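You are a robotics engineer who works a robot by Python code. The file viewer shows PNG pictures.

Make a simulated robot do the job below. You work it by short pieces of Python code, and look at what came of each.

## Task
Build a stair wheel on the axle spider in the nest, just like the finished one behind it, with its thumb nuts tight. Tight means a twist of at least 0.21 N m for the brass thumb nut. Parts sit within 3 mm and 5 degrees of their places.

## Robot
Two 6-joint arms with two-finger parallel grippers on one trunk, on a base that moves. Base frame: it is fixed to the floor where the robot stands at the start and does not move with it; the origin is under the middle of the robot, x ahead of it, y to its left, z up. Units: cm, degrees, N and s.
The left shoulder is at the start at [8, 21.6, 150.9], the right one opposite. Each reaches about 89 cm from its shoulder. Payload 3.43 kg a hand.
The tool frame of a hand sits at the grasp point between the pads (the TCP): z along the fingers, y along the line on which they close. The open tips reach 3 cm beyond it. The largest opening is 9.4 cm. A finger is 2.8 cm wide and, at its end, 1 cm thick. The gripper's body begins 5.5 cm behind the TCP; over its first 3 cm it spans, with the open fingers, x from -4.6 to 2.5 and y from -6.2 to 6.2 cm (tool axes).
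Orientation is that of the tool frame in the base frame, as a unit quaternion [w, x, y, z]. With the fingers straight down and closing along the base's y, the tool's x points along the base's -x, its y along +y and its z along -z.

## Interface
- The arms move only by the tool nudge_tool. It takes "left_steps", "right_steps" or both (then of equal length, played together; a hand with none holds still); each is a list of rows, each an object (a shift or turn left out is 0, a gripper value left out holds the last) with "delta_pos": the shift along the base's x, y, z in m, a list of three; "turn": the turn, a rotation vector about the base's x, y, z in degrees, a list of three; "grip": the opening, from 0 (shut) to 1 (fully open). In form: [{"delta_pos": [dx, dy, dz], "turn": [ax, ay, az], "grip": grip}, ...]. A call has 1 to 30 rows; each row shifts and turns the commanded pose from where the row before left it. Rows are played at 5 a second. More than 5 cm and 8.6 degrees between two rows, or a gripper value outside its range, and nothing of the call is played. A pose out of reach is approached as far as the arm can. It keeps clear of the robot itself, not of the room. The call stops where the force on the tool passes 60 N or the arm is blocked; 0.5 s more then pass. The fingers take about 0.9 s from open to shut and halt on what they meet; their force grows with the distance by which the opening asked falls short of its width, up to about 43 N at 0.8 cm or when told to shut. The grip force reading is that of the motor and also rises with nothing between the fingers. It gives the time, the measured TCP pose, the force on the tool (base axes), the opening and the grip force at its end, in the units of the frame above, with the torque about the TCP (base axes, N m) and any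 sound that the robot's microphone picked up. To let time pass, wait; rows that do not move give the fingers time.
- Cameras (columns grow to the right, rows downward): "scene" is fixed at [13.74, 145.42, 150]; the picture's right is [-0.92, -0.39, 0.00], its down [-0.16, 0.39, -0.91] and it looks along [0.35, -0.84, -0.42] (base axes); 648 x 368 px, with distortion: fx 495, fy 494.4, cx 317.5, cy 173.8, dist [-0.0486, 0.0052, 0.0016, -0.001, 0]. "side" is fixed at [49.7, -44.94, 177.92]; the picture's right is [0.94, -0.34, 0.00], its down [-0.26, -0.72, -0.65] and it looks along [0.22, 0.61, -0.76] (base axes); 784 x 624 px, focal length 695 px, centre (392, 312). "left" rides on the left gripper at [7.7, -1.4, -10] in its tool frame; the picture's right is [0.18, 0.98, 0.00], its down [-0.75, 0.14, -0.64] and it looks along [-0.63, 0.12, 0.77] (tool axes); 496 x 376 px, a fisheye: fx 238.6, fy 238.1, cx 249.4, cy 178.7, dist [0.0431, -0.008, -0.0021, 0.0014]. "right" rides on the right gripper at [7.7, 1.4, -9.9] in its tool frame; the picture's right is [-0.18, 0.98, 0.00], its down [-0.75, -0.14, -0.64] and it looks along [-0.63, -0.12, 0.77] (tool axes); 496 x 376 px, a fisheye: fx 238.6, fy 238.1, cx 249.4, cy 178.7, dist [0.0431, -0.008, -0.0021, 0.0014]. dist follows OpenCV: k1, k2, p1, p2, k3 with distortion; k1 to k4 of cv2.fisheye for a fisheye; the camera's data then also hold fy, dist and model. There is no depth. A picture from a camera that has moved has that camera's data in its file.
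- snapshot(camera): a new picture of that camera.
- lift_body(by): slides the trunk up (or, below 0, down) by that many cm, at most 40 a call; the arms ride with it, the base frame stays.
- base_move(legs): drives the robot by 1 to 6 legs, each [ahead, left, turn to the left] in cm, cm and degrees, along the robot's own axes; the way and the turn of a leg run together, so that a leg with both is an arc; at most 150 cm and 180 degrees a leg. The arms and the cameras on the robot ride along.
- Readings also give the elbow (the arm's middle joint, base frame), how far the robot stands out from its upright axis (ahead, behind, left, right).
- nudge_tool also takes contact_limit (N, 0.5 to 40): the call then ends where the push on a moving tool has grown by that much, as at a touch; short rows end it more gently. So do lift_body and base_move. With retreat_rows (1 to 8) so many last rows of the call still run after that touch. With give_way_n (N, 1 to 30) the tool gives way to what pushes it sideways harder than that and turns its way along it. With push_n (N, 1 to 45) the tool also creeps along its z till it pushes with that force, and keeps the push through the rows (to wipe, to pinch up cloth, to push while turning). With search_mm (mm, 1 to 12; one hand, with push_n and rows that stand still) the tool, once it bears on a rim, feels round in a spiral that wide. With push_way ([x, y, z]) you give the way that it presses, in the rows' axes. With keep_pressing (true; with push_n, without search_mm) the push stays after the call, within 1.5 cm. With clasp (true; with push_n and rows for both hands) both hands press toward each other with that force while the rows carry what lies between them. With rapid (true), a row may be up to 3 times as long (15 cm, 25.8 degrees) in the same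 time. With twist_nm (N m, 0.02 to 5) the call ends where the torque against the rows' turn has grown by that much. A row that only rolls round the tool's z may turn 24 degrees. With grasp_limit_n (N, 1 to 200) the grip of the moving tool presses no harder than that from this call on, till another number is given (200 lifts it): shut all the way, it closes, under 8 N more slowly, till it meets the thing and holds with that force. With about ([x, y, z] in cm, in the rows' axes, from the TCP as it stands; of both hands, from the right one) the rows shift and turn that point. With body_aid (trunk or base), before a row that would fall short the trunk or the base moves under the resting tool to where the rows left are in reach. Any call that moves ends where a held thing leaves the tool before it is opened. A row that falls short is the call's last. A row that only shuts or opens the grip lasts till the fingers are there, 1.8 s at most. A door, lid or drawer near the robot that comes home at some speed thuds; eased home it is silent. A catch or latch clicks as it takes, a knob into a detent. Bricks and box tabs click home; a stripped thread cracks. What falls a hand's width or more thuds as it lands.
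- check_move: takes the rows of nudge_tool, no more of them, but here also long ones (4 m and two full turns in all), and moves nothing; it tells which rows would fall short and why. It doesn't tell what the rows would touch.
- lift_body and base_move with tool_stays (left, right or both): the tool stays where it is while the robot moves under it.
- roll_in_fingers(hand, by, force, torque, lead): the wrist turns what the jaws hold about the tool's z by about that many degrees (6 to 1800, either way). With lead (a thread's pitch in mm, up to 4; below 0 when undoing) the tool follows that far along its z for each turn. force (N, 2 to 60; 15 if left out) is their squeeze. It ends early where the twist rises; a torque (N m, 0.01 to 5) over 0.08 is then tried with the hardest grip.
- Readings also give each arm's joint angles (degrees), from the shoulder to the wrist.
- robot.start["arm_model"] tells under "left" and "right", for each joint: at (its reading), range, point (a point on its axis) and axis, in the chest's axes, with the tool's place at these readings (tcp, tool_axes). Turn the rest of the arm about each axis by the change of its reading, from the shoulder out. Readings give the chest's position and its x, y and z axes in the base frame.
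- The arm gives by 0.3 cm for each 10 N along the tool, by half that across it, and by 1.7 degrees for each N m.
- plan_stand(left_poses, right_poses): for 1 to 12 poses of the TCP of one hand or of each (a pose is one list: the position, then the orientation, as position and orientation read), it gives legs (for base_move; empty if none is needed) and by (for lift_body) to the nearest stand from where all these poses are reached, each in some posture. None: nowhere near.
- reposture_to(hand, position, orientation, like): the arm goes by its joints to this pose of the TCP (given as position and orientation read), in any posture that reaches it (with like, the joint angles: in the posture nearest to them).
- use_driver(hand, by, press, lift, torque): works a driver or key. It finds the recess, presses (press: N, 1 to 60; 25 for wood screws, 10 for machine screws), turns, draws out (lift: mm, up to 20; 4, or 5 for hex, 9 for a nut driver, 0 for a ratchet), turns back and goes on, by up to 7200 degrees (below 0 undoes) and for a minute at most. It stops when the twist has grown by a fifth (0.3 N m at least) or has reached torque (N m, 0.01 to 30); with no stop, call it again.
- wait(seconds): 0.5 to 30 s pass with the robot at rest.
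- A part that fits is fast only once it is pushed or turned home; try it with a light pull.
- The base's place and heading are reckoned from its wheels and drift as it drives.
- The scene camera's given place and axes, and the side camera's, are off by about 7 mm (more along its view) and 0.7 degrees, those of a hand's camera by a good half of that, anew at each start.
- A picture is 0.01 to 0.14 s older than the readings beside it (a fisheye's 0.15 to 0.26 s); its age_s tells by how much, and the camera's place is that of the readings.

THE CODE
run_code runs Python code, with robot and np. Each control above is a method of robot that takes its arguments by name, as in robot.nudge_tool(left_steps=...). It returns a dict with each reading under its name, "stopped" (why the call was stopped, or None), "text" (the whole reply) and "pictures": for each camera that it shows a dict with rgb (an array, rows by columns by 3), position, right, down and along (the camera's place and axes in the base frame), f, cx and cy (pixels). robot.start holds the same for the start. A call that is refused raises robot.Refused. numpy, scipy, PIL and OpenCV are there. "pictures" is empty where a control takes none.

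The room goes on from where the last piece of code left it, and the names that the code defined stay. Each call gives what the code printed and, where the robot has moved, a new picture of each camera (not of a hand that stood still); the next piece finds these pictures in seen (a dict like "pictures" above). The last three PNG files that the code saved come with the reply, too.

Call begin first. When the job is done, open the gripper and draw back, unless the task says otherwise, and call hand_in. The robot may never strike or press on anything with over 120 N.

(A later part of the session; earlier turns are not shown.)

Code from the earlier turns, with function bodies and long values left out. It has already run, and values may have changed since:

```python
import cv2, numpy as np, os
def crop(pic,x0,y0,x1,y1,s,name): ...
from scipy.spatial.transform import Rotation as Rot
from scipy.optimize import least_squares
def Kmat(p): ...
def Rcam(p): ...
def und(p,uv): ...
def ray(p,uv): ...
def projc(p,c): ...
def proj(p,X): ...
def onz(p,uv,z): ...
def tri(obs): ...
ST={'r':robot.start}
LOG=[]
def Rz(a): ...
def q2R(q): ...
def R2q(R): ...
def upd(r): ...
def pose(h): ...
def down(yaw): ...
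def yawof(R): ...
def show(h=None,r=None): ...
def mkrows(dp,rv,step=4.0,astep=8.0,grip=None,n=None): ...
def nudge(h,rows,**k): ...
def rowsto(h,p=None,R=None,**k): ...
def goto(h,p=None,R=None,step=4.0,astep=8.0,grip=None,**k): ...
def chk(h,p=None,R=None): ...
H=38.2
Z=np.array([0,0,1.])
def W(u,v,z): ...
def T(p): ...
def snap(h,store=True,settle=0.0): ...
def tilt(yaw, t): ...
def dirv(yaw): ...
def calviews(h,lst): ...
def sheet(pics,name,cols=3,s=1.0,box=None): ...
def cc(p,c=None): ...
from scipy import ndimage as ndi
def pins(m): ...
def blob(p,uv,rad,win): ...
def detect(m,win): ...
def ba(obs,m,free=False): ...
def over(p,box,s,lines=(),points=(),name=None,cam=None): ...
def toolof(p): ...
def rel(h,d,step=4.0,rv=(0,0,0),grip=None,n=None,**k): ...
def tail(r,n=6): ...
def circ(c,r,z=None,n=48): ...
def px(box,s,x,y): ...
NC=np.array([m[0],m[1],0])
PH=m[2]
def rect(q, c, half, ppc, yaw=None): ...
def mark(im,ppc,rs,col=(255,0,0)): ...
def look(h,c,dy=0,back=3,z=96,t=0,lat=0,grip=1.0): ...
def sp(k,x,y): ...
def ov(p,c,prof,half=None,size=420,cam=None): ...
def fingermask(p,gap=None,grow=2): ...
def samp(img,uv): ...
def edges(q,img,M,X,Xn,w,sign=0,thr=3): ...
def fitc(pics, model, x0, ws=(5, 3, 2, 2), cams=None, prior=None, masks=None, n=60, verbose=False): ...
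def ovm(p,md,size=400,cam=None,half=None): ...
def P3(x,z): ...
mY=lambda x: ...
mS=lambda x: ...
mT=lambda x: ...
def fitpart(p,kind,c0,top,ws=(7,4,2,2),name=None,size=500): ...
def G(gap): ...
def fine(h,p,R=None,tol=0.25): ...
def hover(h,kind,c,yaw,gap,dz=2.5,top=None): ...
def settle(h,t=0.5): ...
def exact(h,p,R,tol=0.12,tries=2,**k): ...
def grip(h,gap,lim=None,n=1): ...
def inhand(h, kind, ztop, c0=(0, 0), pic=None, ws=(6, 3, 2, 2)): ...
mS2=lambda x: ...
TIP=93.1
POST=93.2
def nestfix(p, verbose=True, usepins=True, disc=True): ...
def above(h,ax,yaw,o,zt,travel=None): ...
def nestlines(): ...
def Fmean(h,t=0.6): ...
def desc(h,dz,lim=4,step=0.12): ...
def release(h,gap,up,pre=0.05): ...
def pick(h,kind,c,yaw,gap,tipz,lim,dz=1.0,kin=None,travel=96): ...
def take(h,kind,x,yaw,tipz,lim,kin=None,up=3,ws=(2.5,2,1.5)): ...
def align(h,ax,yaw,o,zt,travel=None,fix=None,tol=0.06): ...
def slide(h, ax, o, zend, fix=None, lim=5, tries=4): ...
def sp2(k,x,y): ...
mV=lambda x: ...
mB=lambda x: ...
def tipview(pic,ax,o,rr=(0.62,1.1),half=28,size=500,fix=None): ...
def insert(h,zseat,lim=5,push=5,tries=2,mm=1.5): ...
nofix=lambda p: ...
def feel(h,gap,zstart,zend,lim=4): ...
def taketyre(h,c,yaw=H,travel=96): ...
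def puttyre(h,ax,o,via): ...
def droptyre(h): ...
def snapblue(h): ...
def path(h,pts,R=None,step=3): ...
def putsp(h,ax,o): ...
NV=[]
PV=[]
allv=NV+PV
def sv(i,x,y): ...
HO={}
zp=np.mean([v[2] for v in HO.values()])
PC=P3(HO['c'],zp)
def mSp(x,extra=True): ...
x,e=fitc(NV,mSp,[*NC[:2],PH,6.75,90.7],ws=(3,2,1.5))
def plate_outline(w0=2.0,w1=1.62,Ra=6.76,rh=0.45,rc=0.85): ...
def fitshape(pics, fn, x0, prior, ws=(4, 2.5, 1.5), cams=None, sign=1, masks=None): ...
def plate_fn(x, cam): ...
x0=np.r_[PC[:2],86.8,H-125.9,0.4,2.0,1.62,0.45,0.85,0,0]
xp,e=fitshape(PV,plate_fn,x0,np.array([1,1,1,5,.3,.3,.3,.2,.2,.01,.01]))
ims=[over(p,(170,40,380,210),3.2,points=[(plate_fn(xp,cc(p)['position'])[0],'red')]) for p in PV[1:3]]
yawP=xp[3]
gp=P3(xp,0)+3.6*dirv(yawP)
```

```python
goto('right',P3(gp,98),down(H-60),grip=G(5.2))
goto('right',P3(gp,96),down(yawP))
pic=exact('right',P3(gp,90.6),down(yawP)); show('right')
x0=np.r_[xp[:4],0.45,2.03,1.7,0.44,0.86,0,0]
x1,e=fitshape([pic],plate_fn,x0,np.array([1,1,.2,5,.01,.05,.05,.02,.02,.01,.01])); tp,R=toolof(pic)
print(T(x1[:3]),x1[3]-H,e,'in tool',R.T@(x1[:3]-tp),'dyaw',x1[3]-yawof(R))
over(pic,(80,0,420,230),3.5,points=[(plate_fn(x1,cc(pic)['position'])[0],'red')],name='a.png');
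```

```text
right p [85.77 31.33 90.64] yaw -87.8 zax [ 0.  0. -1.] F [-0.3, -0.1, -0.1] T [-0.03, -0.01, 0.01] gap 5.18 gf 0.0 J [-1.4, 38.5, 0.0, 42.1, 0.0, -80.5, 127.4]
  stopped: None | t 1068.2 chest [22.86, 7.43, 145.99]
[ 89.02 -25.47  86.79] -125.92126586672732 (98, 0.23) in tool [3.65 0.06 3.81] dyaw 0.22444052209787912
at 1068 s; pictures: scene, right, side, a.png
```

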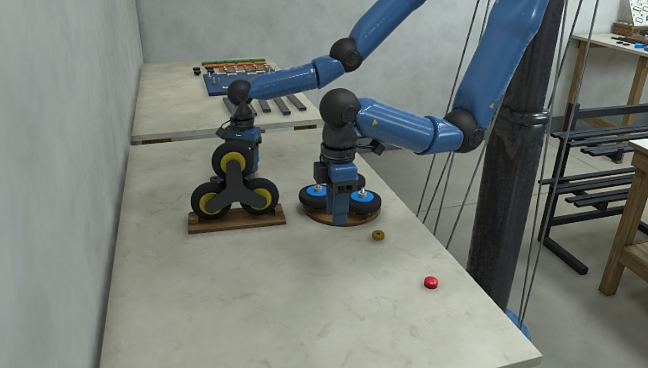

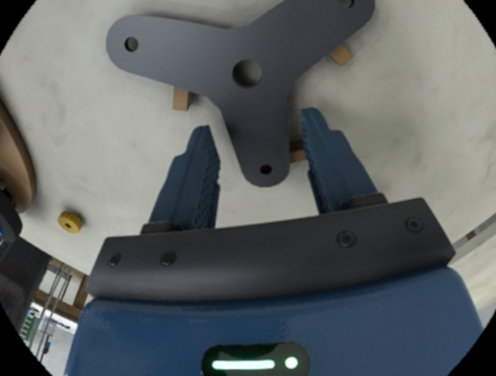

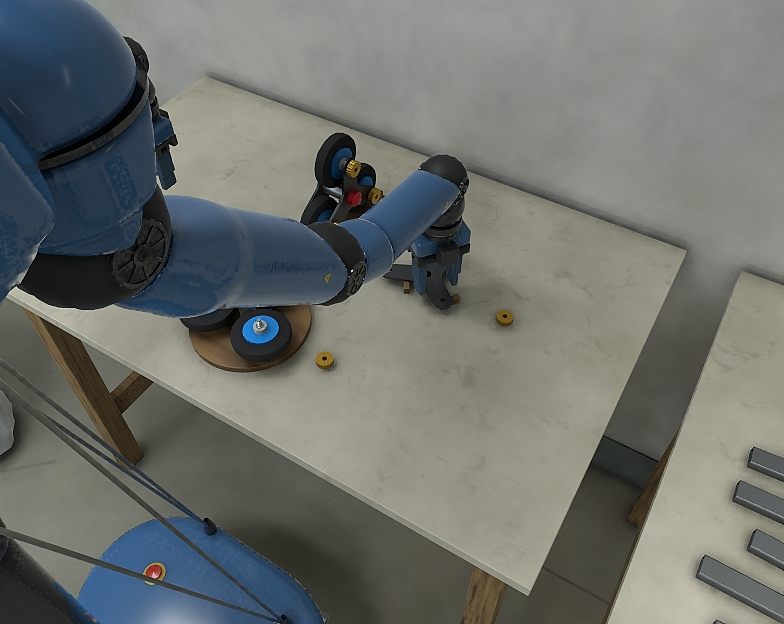

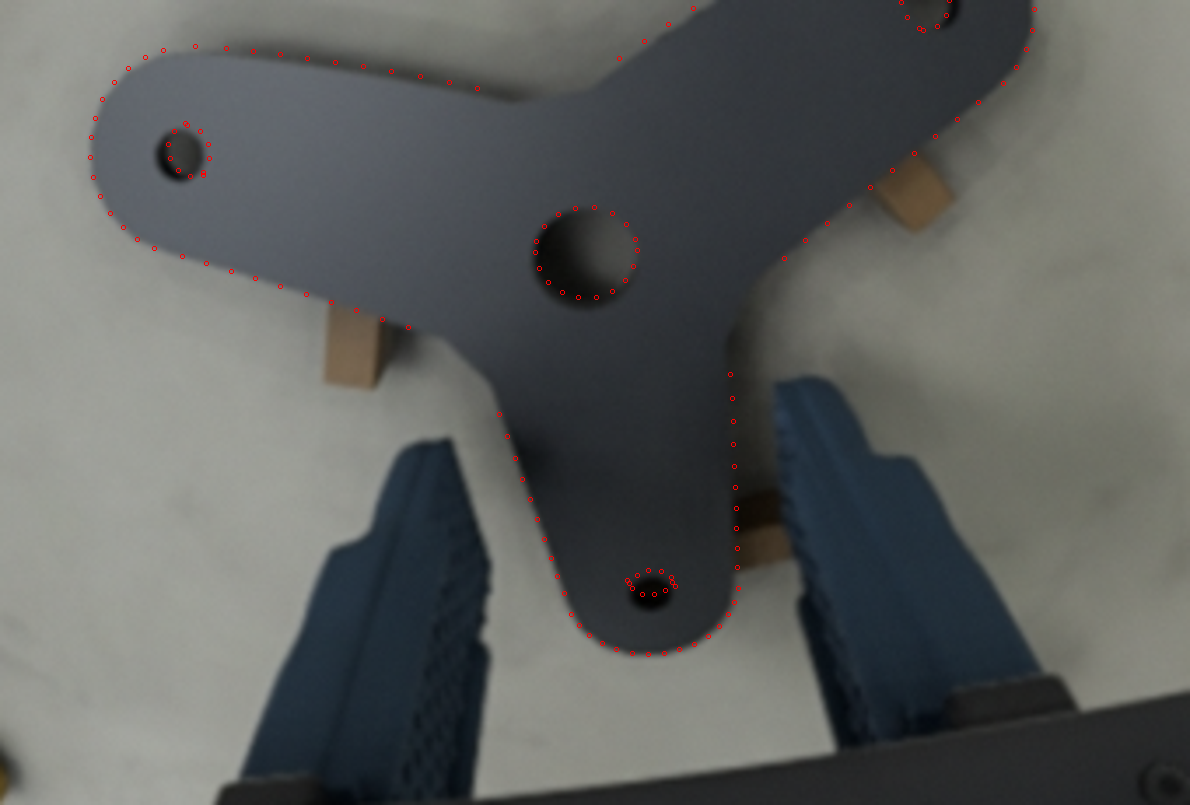

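```python
rel('right',R@np.array([0.05,0.04,0]))
st=desc('right',pose('right')[0][2]-89.0,lim=3,step=0.1); p0=settle('right'); zg=pose('right')[0][2]
r=grip('right',0,lim=15,n=3); print(r['right_finger_gap'],r['right_gripper_force'],r['right_wrist_force'])
r=grip('right',0,lim=200,n=3); print(r['right_finger_gap'],r['right_gripper_force'],r['right_wrist_force'])
p1=settle('right')
r=rel('right',[0,0,1.5],step=0.15); print(Fmean('right',1.0)); p2=settle('right')
upd(robot.wait(seconds=3)); p3=settle('right'); print(zg)
sheet([p1,p2,p3],'a.png',3,1.6,(80,0,420,230))
def plate_tool(p,xt0,prior=(1,1,.3,5,.001,.001,.001,.001,.001,2,2),ws=(3,2,1.5)):
    # fit in a levelled frame tied to the tool: returns centre in tool axes, yaw offset and tilt
    tp,R=toolof(p); Rl=down(yawof(R)); q=cc(p); A=Rl@R.T
    q=dict(q); q['position']=A@(q['position']-tp); q['right'],q['down'],q['along']=(A@Rcam(q).T).T
    A2=Rz(-yawof(R)); q['position']=A2@q['position']; q['right'],q['down'],q['along']=(A2@Rcam(q).T).T
    x,e=fitshape([p],plate_fn,xt0,np.array(prior),ws=ws,cams=[q]); return x,e,q
xt0=np.array([-3.6,0,86.9-zg,0,0.45,2.0,1.65,0.45,0.86,0,0])
for p in (p1,p2,p3):
    x,e,q=plate_tool(p,xt0); print(x,e)
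over(p3,(80,0,420,230),3.5,points=[(plate_fn(x,q['position'])[0],'red')],name='b.png',cam=q);
```

```text
desc -> [ 86.77 -28.39  88.97] free F(uvz) [ 0.79 -0.62  0.4 ] T [ 0.    0.04 -0.01]
3.38 11.5 [0.5, 0.2, 0.7]
3.32 41.9 [-0.8, -0.2, 0.8]
(array([ 0. ,  0.6, -2. ]), array([-0.11, -0.02,  0.02]))
88.96352097685903
[-3.55  0.   -2.01 -0.08  0.45  2.    1.65  0.45  0.86  0.21  0.11] (86, 0.17)
[-3.56  0.03 -2.01 -0.08  0.45  2.    1.65  0.45  0.86 -0.23  0.09] (107, 0.2)
[-3.56  0.03 -2.01 -0.08  0.45  2.    1.65  0.45  0.86 -0.21  0.09] (106, 0.21)
at 1085 s; pictures: scene, right, side, a.png, b.png
```

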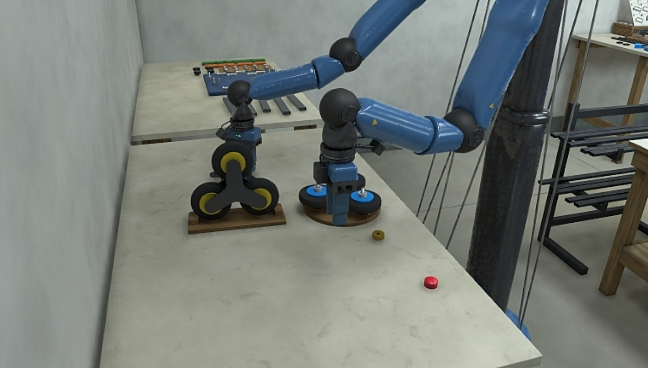

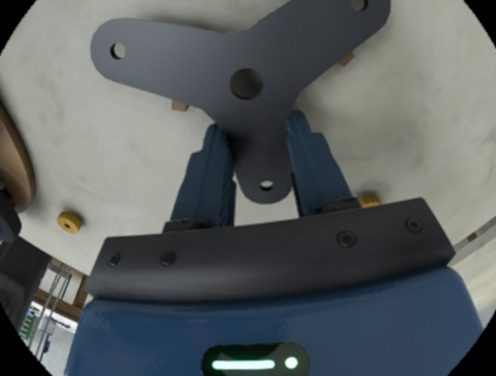

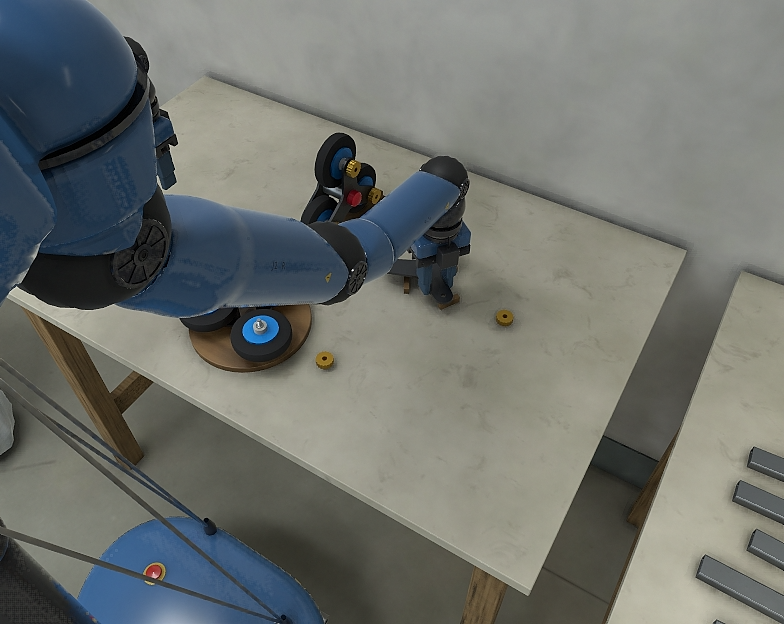

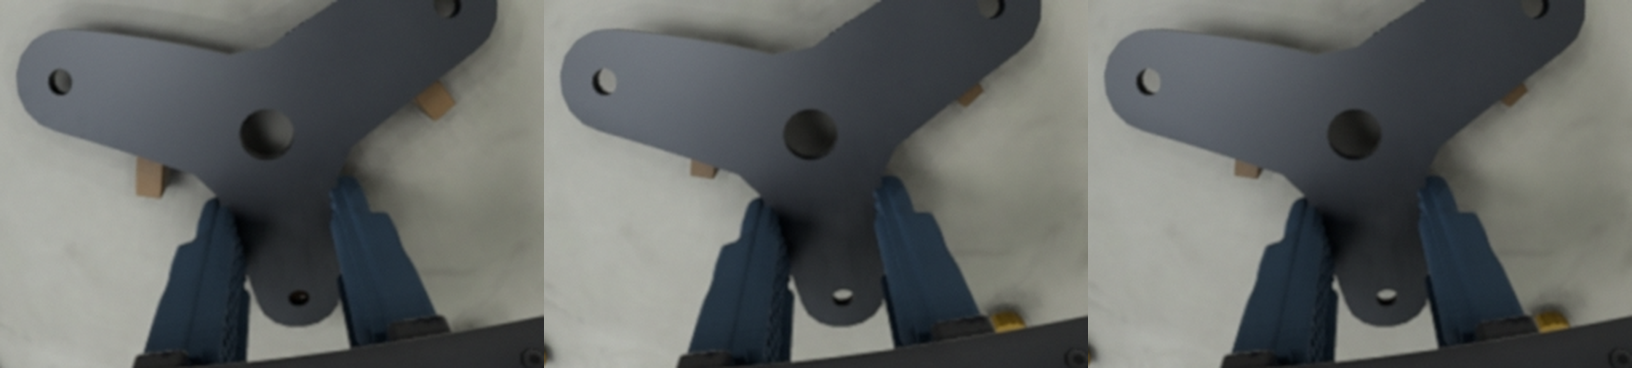

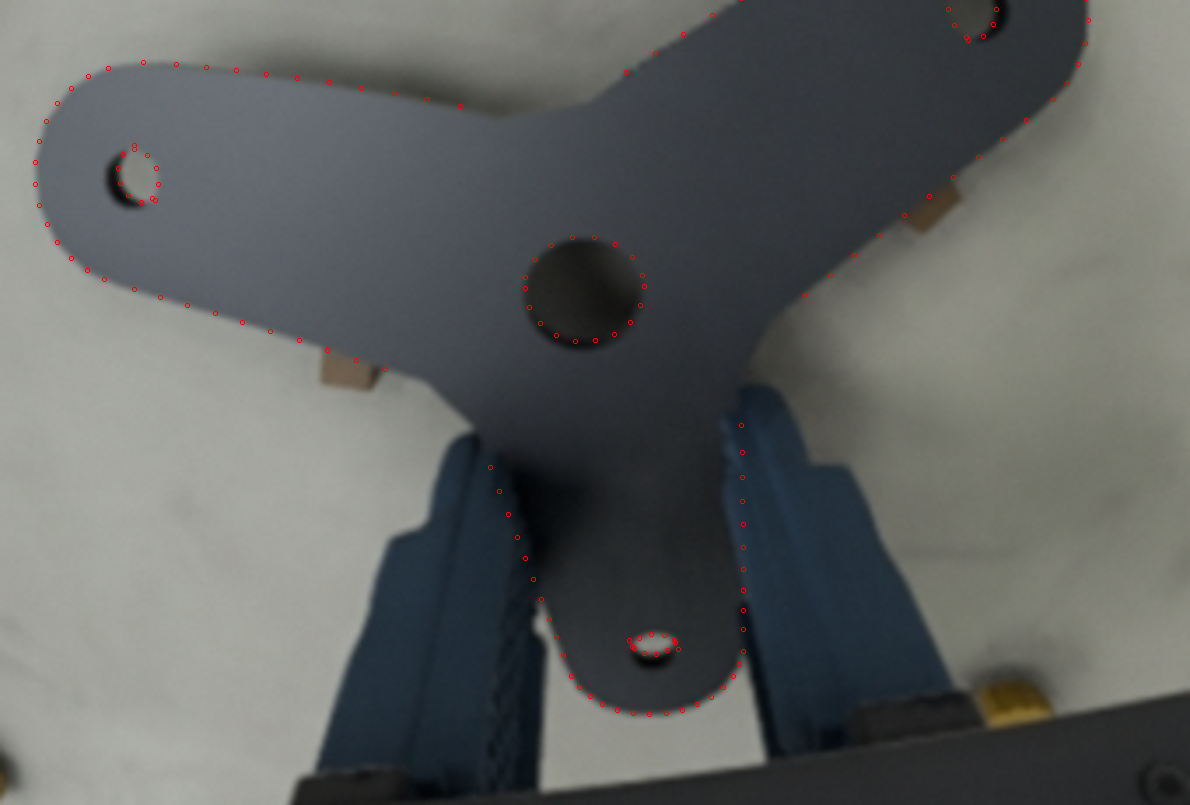

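```python
XT=x.copy()
goto('right',P3(pose('right')[0],98),step=1)
goto('right',W(70,-29,98),step=1.5)
goto('right',W(62.5,-24,98),step=1.5)
SC=W(64.08,-4.6,0); SA=0.65
def ptarget(z): 
    yaw=H+SA-120-XT[3]; return P3(SC,z)-Rz(yaw)@np.array([XT[0],XT[1],0]),down(yaw)
tg,Rt=ptarget(98); print(chk('right',tg,Rt)[:200])
goto('right',tg,Rt,step=1.5)
tg,Rt=ptarget(96.1); pic=exact('right',tg,Rt,step=0.5); show('right')
x,e,q=plate_tool(pic,XT,ws=(2,1.5)); print(x,e)
def spl(c=None,a=None):
    c=SC if c is None else c; a=SA if a is None else a
    return [c+6.76*dirv(H+a+120*k) for k in range(3)]
L=[(circ(SC,0.8,POST),'red')]+[(circ(a,0.4,TIP),'red') for a in spl()]+[(circ(a,2.87,90.7),'lime') for a in spl()]
over(pic,(60,0,440,230),3.5,L,name='a.png');
```

```text
STOP stopped in row 8 (right hand): the held thing left the tool; the commanded pose is now the measured one
every row is in reach
right p [53.74 32.48 96.02] yaw -81.3 zax [ 0.  0. -1.] F [-0.7, -0.8, -0.5] T [0.01, 0.02, 0.01] gap 0.02 gf 33.6 J [-34.8, 5.6, 0.0, 102.3, -0.1, -107.7, 154.0]
  stopped: None | t 1096.2 chest [22.69, 7.51, 146.01]
[-3.51 -0.04 -2.39 -0.04  0.45  2.    1.65  0.45  0.86  1.97  5.15] (44, 0.43)
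at 1096 s; pictures: scene, right, side, a.png
```

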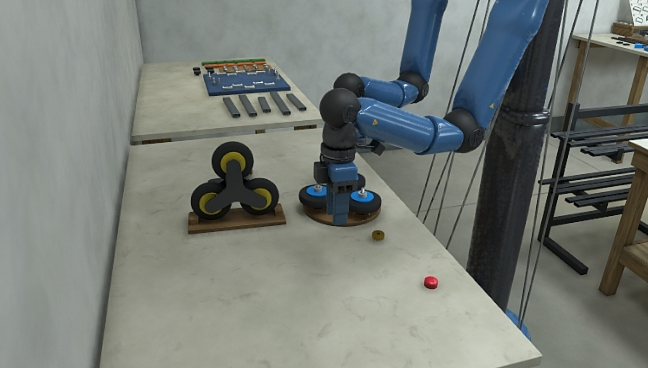

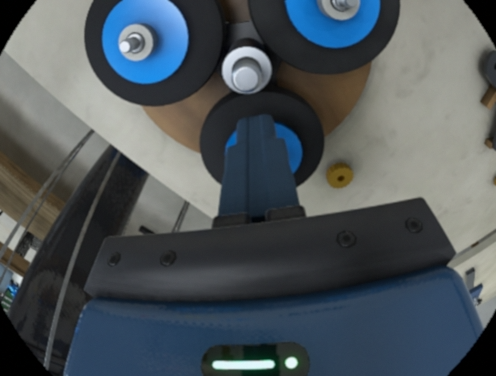

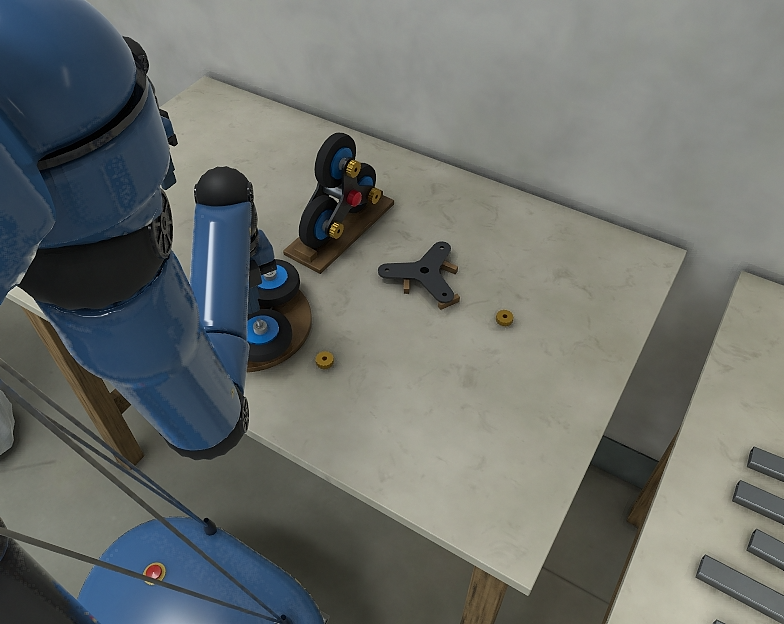

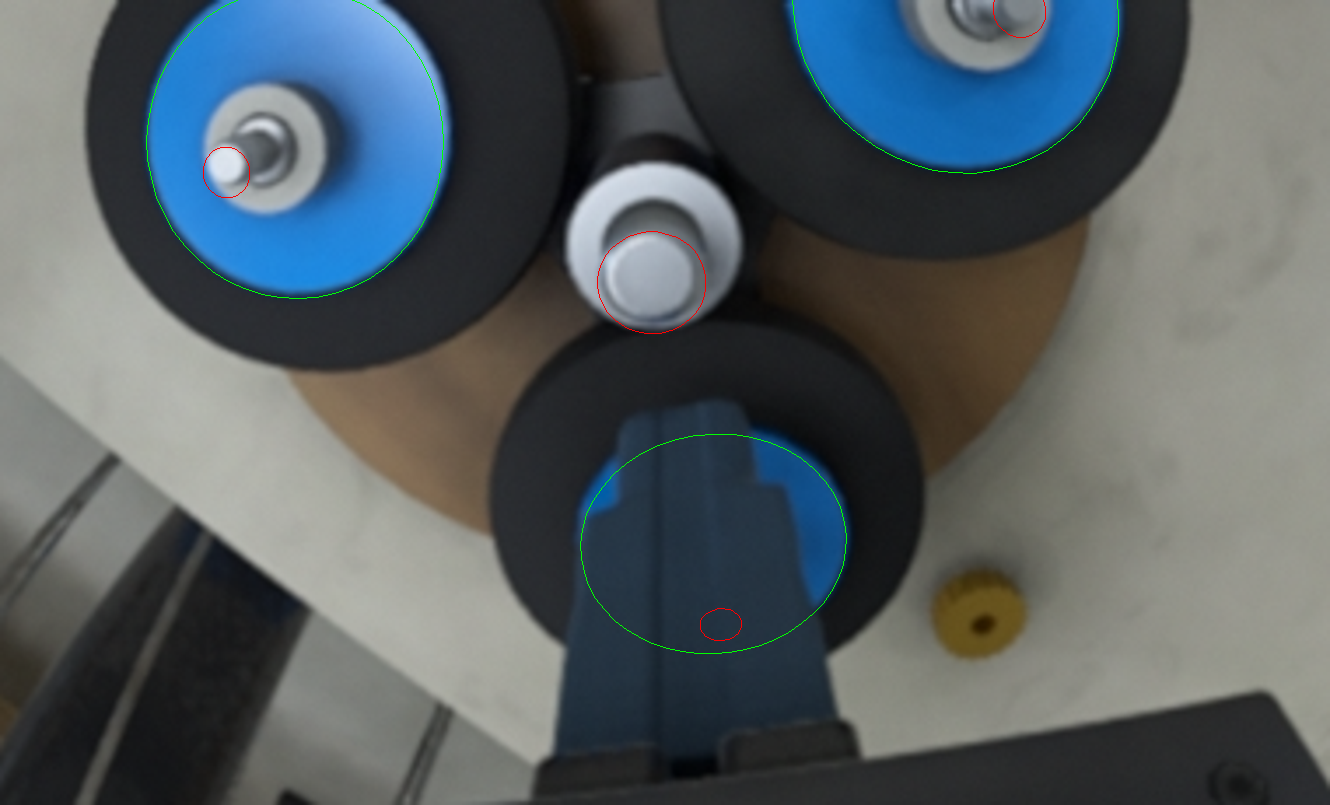

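```python
for t in LOG[-12:]:
    ls=t.split('\n'); print([l for l in ls if l.startswith(('clock','right_position','right_finger','right_gripper','right_wrist','heard','stopped'))])
class Halt(Exception): pass
_nudge0=nudge
def nudge(h,rows,**k):
    r=robot.nudge_tool(**{h+'_steps':rows},**k); upd(r); LOG.append(r['text'])
    hs=[l for l in r['text'].split('\n') if l.startswith('heard')]
    if hs: print('   ',hs)
    s=r['stopped']
    if s and ('left the tool' in s or 'blocked' in s or 'passed' in s): raise Halt(s)
    return r
rel('right',[0,0,2.5],step=1)
goto('right',W(66,-24,99),down(H-60),grip=1.0)
goto('right',W(76,-27,99),down(H))
PV=[look('right',W(88,-24.5,0),dy,back,z) for dy,back,z in ((0,2,97),(40,3,98),(-30,3,98))]
sheet(PV,'a.png',3,1.6,(80,0,420,230))
```

```text
['clock: 1066.9', 'right_position: [85.6, 31.48, 96.03]', 'right_wrist_force: [-0.6, 0.3, -0.4]', 'right_finger_gap: 5.18', 'right_gripper_force: 0.0']
['clock: 1067.7', 'right_position: [85.79, 31.28, 90.67]', 'right_wrist_force: [-1.1, 0.2, 0.3]', 'right_finger_gap: 5.18', 'right_gripper_force: 0.0']
['clock: 1068.7', 'right_position: [85.75, 31.45, 90.68]', 'right_wrist_force: [0.3, 1.2, 0.2]', 'right_finger_gap: 5.18', 'right_gripper_force: 0.0']
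['clock: 1072.3', 'right_position: [85.75, 31.36, 88.98]', 'right_wrist_force: [-0.1, 0.1, 0.6]', 'right_finger_gap: 5.18', 'right_gripper_force: 0.0']
['clock: 1075.8', 'right_position: [85.74, 31.31, 89.05]', 'right_wrist_force: [0.5, 0.2, 0.7]', 'right_finger_gap: 3.38', 'right_gripper_force: 11.5']
['clock: 1076.7', 'right_position: [85.74, 31.31, 89.05]', 'right_wrist_force: [-0.8, -0.2, 0.8]', 'right_finger_gap: 3.32', 'right_gripper_force: 41.9']
['clock: 1079.5', 'right_position: [85.68, 31.21, 90.41]', 'right_wrist_force: [0.0, -0.3, -3.0]', 'right_finger_gap: 3.32', 'right_gripper_force: 41.1']
['clock: 1087.2', 'right_position: [85.64, 31.38, 97.98]', 'right_wrist_force: [0.2, -1.0, -0.6]', 'right_finger_gap: 0.02', 'right_gripper_force: 33.2', 'stopped in row 8 (right hand): the held thing left the tool; the commanded pose is now the measured one']
['clock: 1090.1', 'right_position: [73.04, 20.44, 98.08]', 'right_wrist_force: [-0.2, -0.2, -0.7]', 'right_finger_gap: 0.02', 'right_gripper_force: 33.3']
['clock: 1091.9', 'right_position: [63.8, 19.72, 97.96]', 'right_wrist_force: [0.5, 0.7, 0.8]', 'right_finger_gap: 0.02', 'right_gripper_force: 33.3']
['clock: 1094.5', 'right_position: [53.72, 32.58, 97.93]', 'right_wrist_force: [-0.4, -0.5, -0.7]', 'right_finger_gap: 0.02', 'right_gripper_force: 33.2']
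['clock: 1095.7', 'right_position: [53.74, 32.45, 96.05]', 'right_wrist_force: [-0.1, 0.0, 0.3]', 'right_finger_gap: 0.02', 'right_gripper_force: 33.6']
at 1108 s; pictures: scene, right, side, a.png
```

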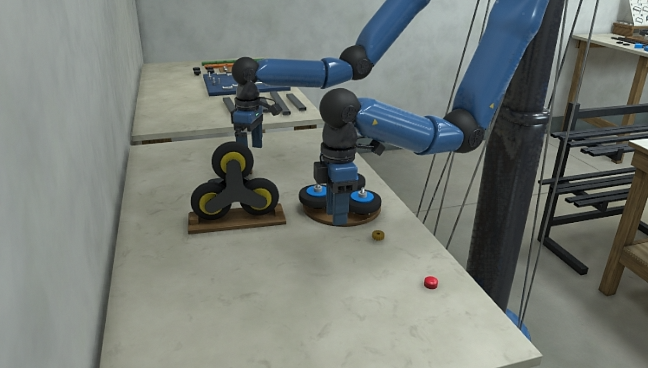

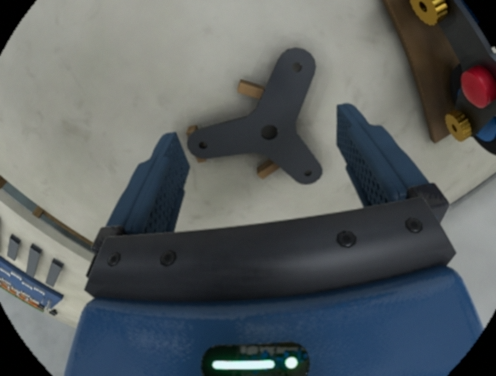

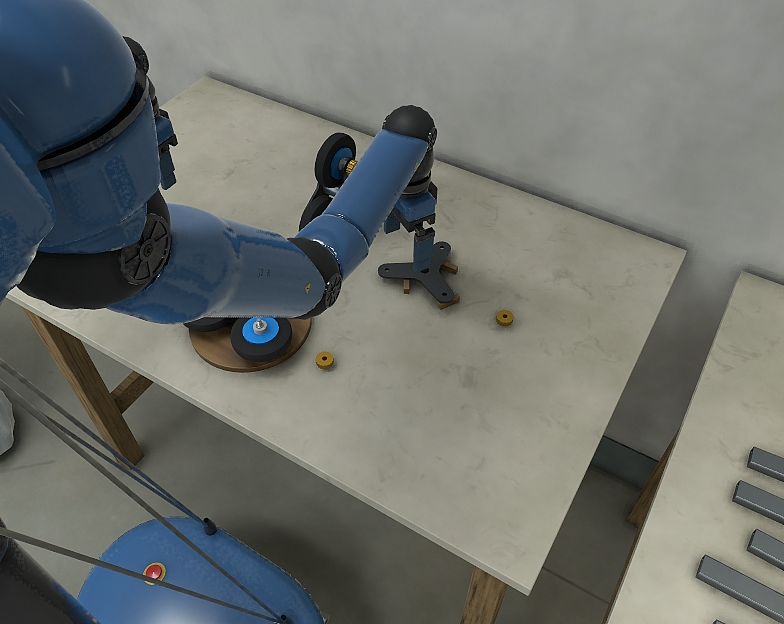

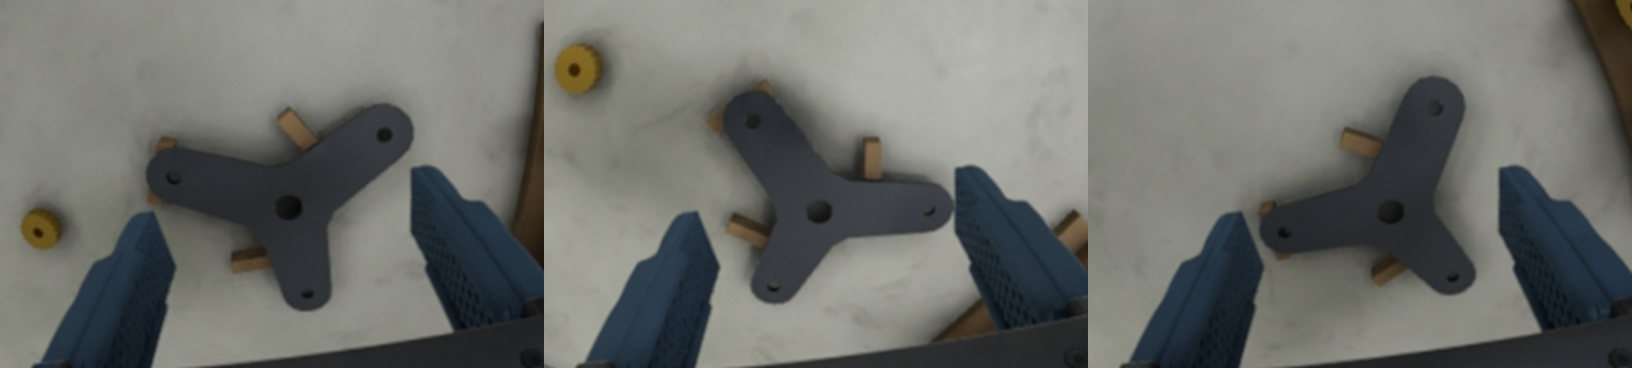

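```python
c0=onz(cc(PV[0]),(80+288/1.6,207/1.6),86.95)[0]; r0=onz(cc(PV[0]),(80+174/1.6,178/1.6),86.95)[0]; a0=np.degrees(np.arctan2(*(r0-c0)[1::-1]))
x0=np.r_[c0[:2],86.95,a0,0.45,2.0,1.65,0.45,0.86,0,0]
xp,e=fitshape(PV,plate_fn,x0,np.array([1,1,.3,5,.01,.01,.01,.01,.01,2,2])); print(T(xp[:3]),xp[3]-H,xp[9:],e)
yawP=xp[3]; gp=P3(xp,0)+4.0*dirv(yawP)
goto('right',P3(gp,98),down(H-60),grip=G(5.2))
goto('right',P3(gp,96),down(yawP))
pic=exact('right',P3(gp,90.7),down(yawP)); show('right')
x1,e,q=plate_tool(pic,np.array([-4,0,86.95-90.7,0,0.45,2.0,1.65,0.45,0.86,0,0])); print(x1,e)
over(pic,(80,0,420,230),3.5,points=[(plate_fn(x1,q['position'])[0],'red')],name='a.png',cam=q);
```

```text
[ 89.52 -24.55  86.77] -118.43684707201555 [-0.09  0.01] (343, 0.24)
right p [86.14 32.03 90.72] yaw -80.4 zax [-0.   -0.01 -1.  ] F [0.1, -0.1, 0.6] T [0.03, 0.0, 0.0] gap 5.24 gf 0.0 J [-1.8, 41.6, 0.0, 36.7, -0.3, -78.5, 120.5]
  stopped: None | t 1114.8 chest [22.69, 7.47, 146.05]
[-4.    0.09 -3.74  0.11  0.45  2.    1.65  0.45  0.86  0.12  0.43] (93, 0.22)
at 1115 s; pictures: scene, right, side, a.png
```

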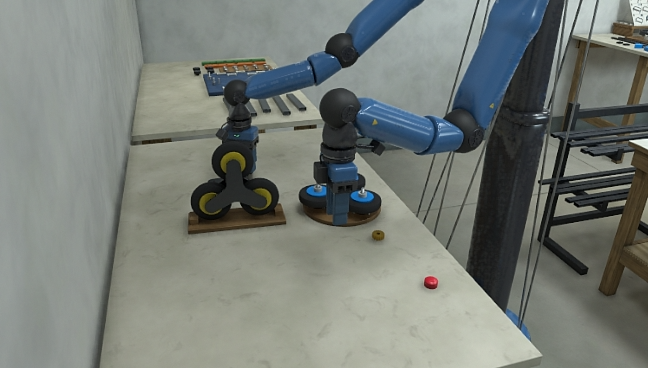

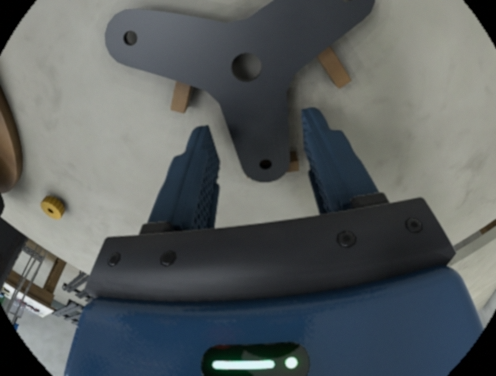

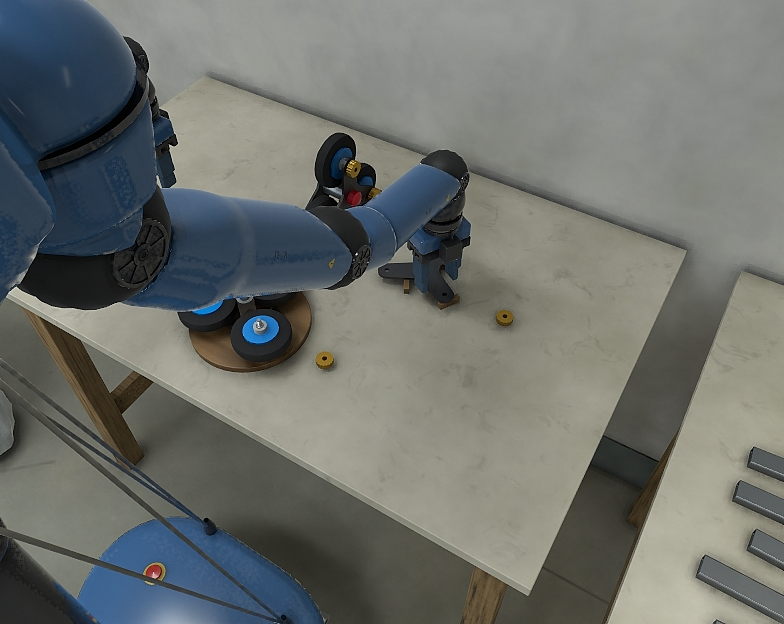

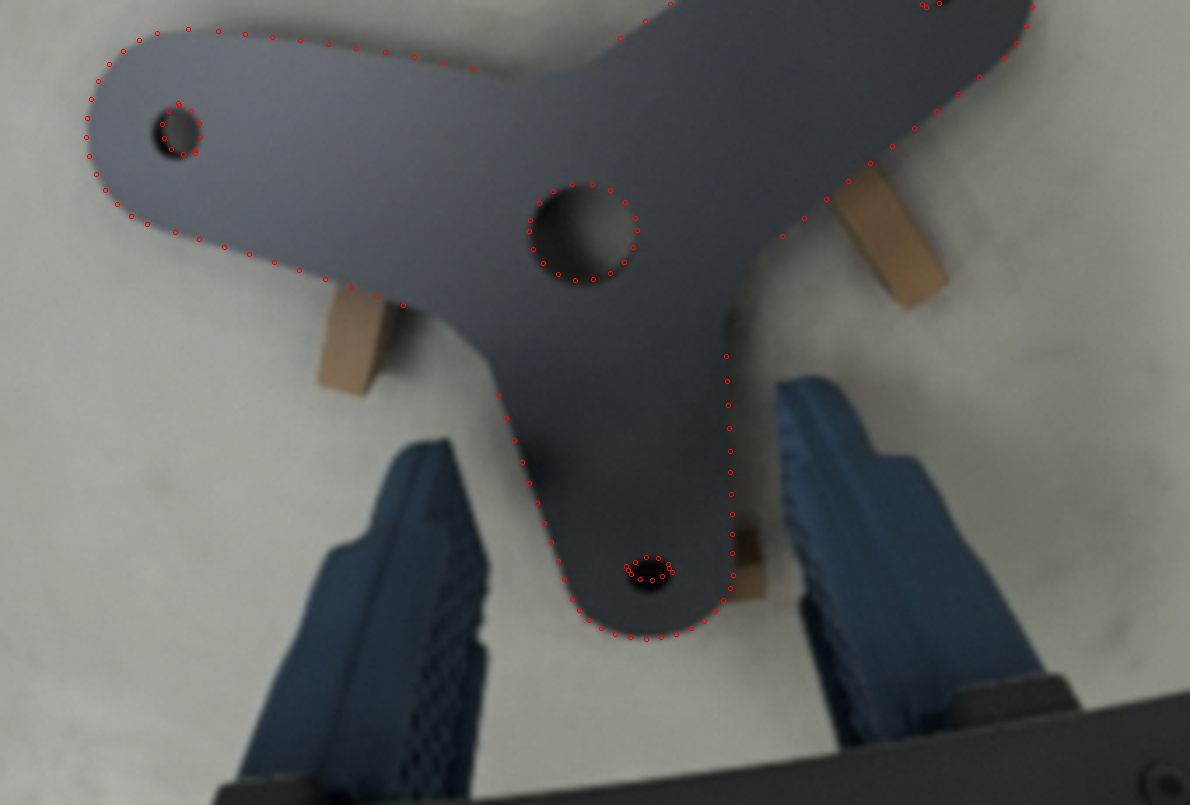

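```python
tp,R=toolof(pic); rel('right',R@np.array([0,0.08,0]))
st=desc('right',pose('right')[0][2]-88.5,lim=3,step=0.1); p0=settle('right'); zg=pose('right')[0][2]; print(zg)
for g in (4.3,3.95,3.6,3.25,2.9,2.5,0):
    r=nudge('right',[{'grip':G(g)},{},{}],grasp_limit_n=200); print(g,r['right_finger_gap'],r['right_gripper_force'],r['right_wrist_force'],r['right_torque'])
p1=settle('right'); x,e,q=plate_tool(p1,np.array([-4,0,86.95-zg,0,0.45,2.0,1.65,0.45,0.86,0,0])); print(x,e); XT=x.copy()
over(p1,(160,60,360,230),5,points=[(plate_fn(x,q['position'])[0],'red')],name='a.png',cam=q);
```

```text
desc -> [ 87.51 -28.21  88.65] free F(uvz) [ 0.38 -0.17  1.3 ] T [-0.01  0.02  0.  ]
88.63777841853923
4.3 4.33 0.0 [-0.3, -0.3, 0.6] [0.01, -0.02, 0.01]
3.95 3.94 0.1 [0.3, -0.2, 0.1] [0.01, 0.01, 0.03]
3.6 3.63 0.0 [0.0, 0.2, -0.5] [-0.02, 0.0, 0.01]
3.25 3.4 7.2 [0.3, 1.5, 0.7] [0.01, 0.0, 0.02]
2.9 3.4 24.6 [-0.5, 0.7, 1.8] [-0.29, -0.06, -0.03]
2.5 3.36 42.5 [-1.4, -1.5, 2.3] [0.09, 0.24, 0.1]
0 3.36 42.3 [-0.5, -0.6, 1.3] [0.1, 0.02, 0.01]
[-4.06  0.   -1.64 -0.07  0.45  2.    1.65  0.45  0.86  0.16  0.45] (74, 0.19)
at 1128 s; pictures: scene, right, side, a.png
```

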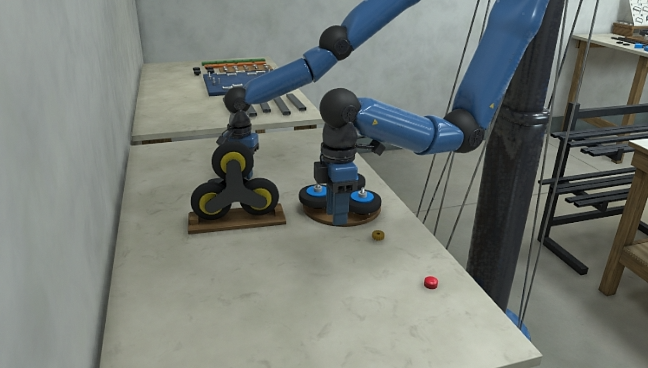

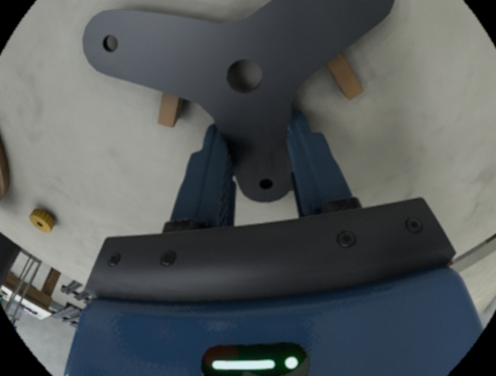

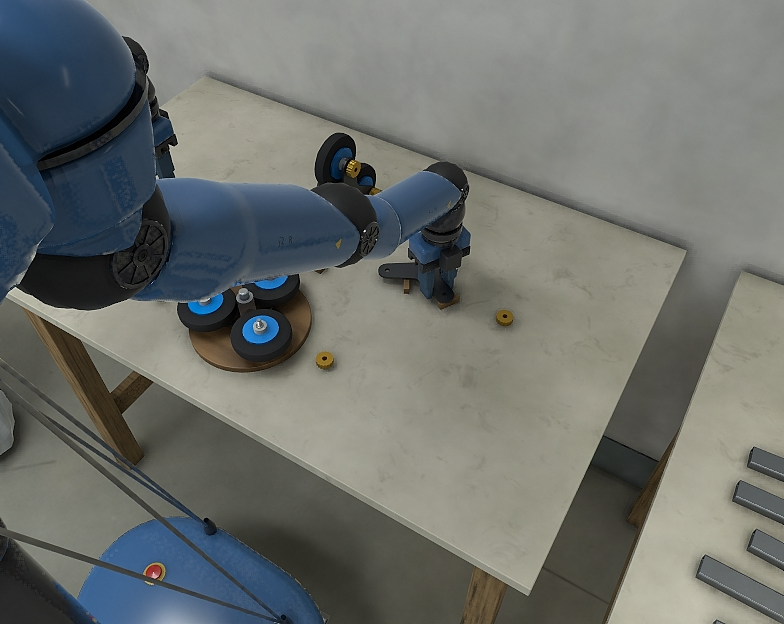

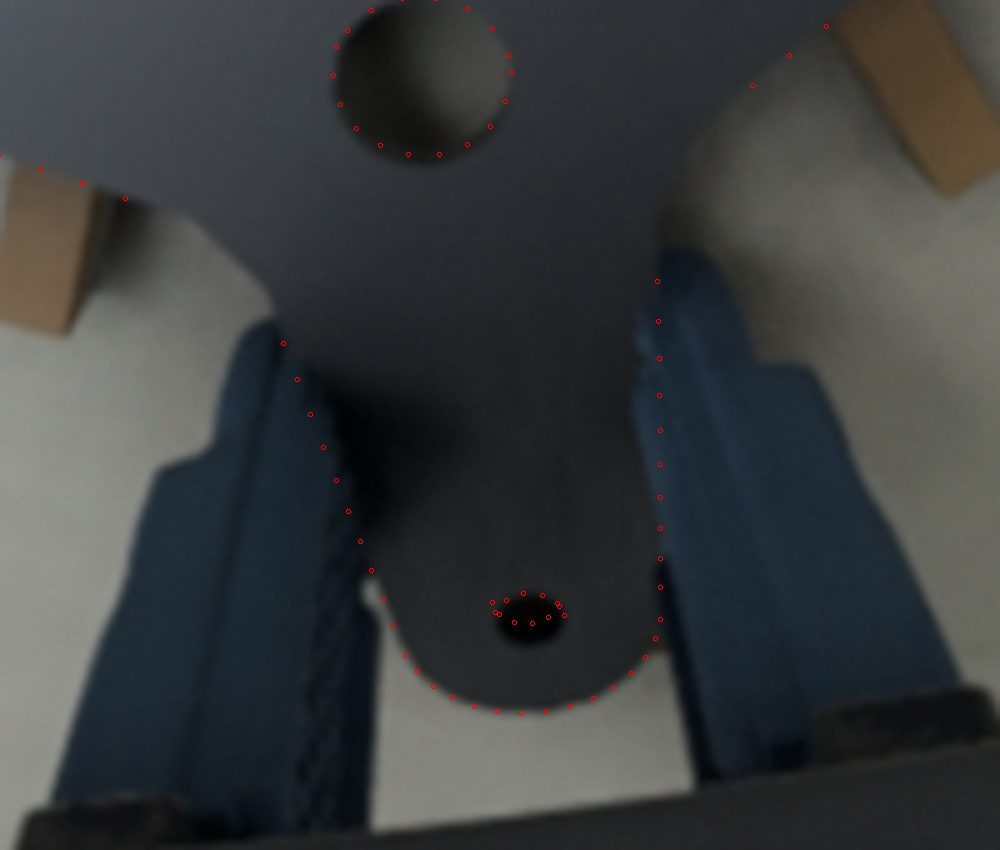

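```python
def pcheck(lab=''):
    p=settle('right'); x,e,q=plate_tool(p,XT,ws=(3,2,1.5)); r=ST['r']
    print(lab,'pos',np.round(x[:3],2),'yaw %.2f'%x[3],'tilt',np.round(x[9:],2),e,'gap',r['right_finger_gap'],r['right_gripper_force'],'F',r['right_wrist_force'],'T',r['right_torque']); return x,p
rel('right',[0,0,0.8],step=0.1); pcheck('lifted')
for i in range(4):
    r=nudge('right',[{}]); print('   ',r['right_finger_gap'],r['right_gripper_force'],r['right_wrist_force'],r['right_torque'])
rel('right',[0,0,0.6],step=0.2); pcheck('up .2'); rel('right',[0,0,-0.6],step=0.2); pcheck('down .2')
rel('right',[0,0,0.8],step=0.8); pcheck('up .8'); rel('right',[0,0,-0.8],step=0.8); pcheck('down .8')
```

```text
lifted pos [-4.06  0.01 -1.65] yaw -0.09 tilt [0.01 0.47] (84, 0.17) gap 3.36 42.0 F [0.3, 0.1, -2.9] T [-0.11, -0.02, 0.01]
    3.36 42.0 [-0.3, 0.1, -2.6] [-0.12, -0.03, 0.0]
    3.36 42.1 [0.0, -0.2, -3.2] [-0.11, 0.0, 0.04]
    3.36 41.9 [-0.3, 0.6, -2.8] [-0.13, 0.0, 0.01]
    3.36 42.0 [0.7, 0.5, -2.9] [-0.12, -0.01, -0.01]
up .2 pos [-4.06  0.03 -1.64] yaw -0.09 tilt [-0.24  0.36] (90, 0.16) gap 3.36 42.4 F [-0.1, 0.3, -1.5] T [-0.1, -0.02, 0.0]
down .2 pos [-4.06  0.01 -1.65] yaw -0.09 tilt [0.04 0.47] (84, 0.17) gap 3.36 42.7 F [-0.5, 0.5, -3.7] T [-0.13, -0.04, 0.02]
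up .8 pos [-4.06  0.04 -1.65] yaw -0.10 tilt [-0.33  0.37] (92, 0.18) gap 3.36 42.3 F [-1.1, 0.6, -3.1] T [-0.09, -0.06, -0.03]
down .8 pos [-4.06  0.01 -1.64] yaw -0.08 tilt [0.05 0.46] (84, 0.16) gap 3.36 42.2 F [0.6, 0.7, -2.6] T [-0.12, 0.0, -0.02]
at 1137 s; pictures: scene, right, side
```

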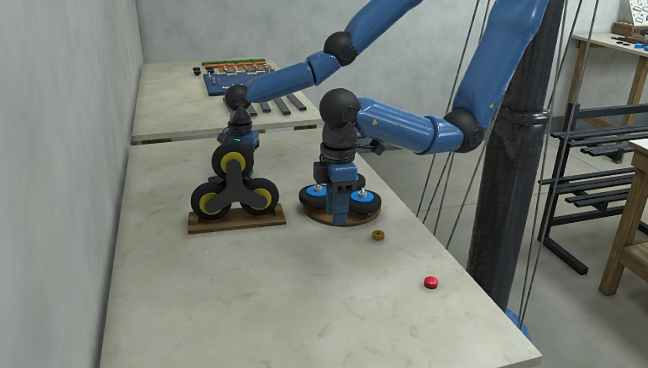

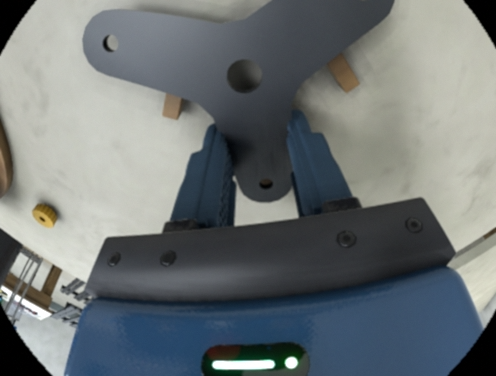

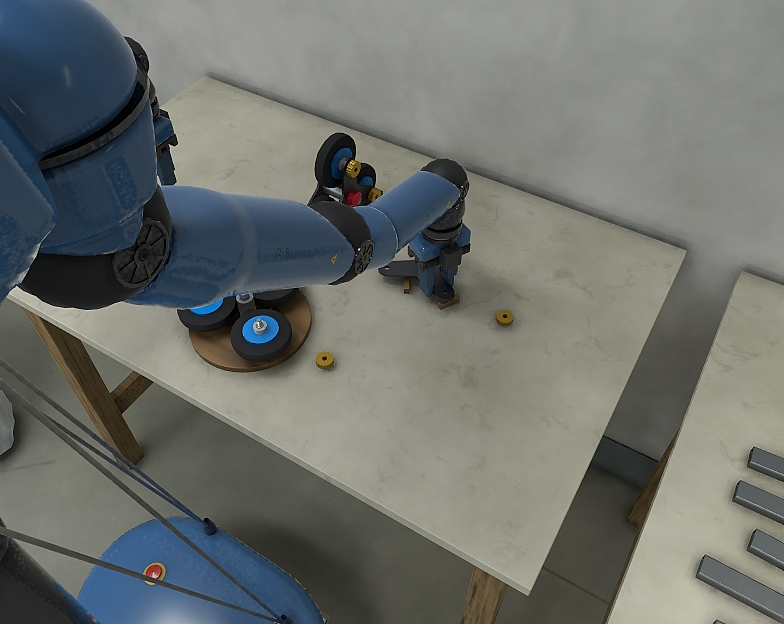

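```python
def pok(lab):
    x,p=pcheck(lab)
    if np.abs(x[:3]-XT[:3]).max()>0.15 or np.abs(x[9:]-XT[9:]).max()>1.5: raise Halt('plate moved')
    return x,p
try:
    rel('right',[0,0,1.3],step=0.2); pok('z+')
    z=pose('right')[0][2]
    goto('right',W(77,-29.5,z),step=0.5); pok('half')
    goto('right',W(66,-30.5,z),step=0.5); pok('side')
    for zz in (93,95.3,97.3):
        goto('right',P3(pose('right')[0],zz),step=0.2); pok(str(zz))
except Halt as e: print('HALT',e)
show('right')
```

```text
z+ pos [-4.07  0.04 -1.65] yaw -0.10 tilt [-0.39  0.35] (100, 0.2) gap 3.36 42.1 F [0.6, 0.4, -3.0] T [-0.15, -0.01, -0.01]
half pos [-4.07  0.03 -1.65] yaw -0.08 tilt [-0.15  0.36] (104, 0.18) gap 3.36 42.0 F [0.1, 0.3, -3.2] T [-0.11, -0.01, -0.01]
side pos [-4.07  0.03 -1.65] yaw -0.10 tilt [-0.25  0.33] (101, 0.14) gap 3.36 42.1 F [0.4, 0.4, -2.9] T [-0.14, -0.02, 0.02]
93 pos [-4.07  0.02 -1.66] yaw -0.08 tilt [-0.13  0.34] (117, 0.21) gap 3.36 42.1 F [-1.2, 0.1, -3.9] T [-0.1, -0.02, -0.03]
95.3 pos [-4.07  0.02 -1.66] yaw -0.09 tilt [-0.13  0.33] (113, 0.2) gap 3.36 42.1 F [-0.3, 0.2, -3.4] T [-0.11, -0.03, 0.01]
97.3 pos [-4.07  0.02 -1.66] yaw -0.08 tilt [-0.09  0.32] (112, 0.22) gap 3.36 42.6 F [-0.1, -0.2, -3.6] T [-0.15, 0.0, 0.02]
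right p [70.82 16.75 97.32] yaw -80.4 zax [ 0. -0. -1.] F [-0.1, -0.2, -3.6] T [-0.15, 0.0, 0.02] gap 3.36 gf 42.6 J [1.3, 1.2, 0.0, 109.8, -0.3, -110.9, 117.1]
  stopped: None | t 1159.0 chest [22.68, 7.49, 145.98]
at 1159 s; pictures: scene, right, side
```

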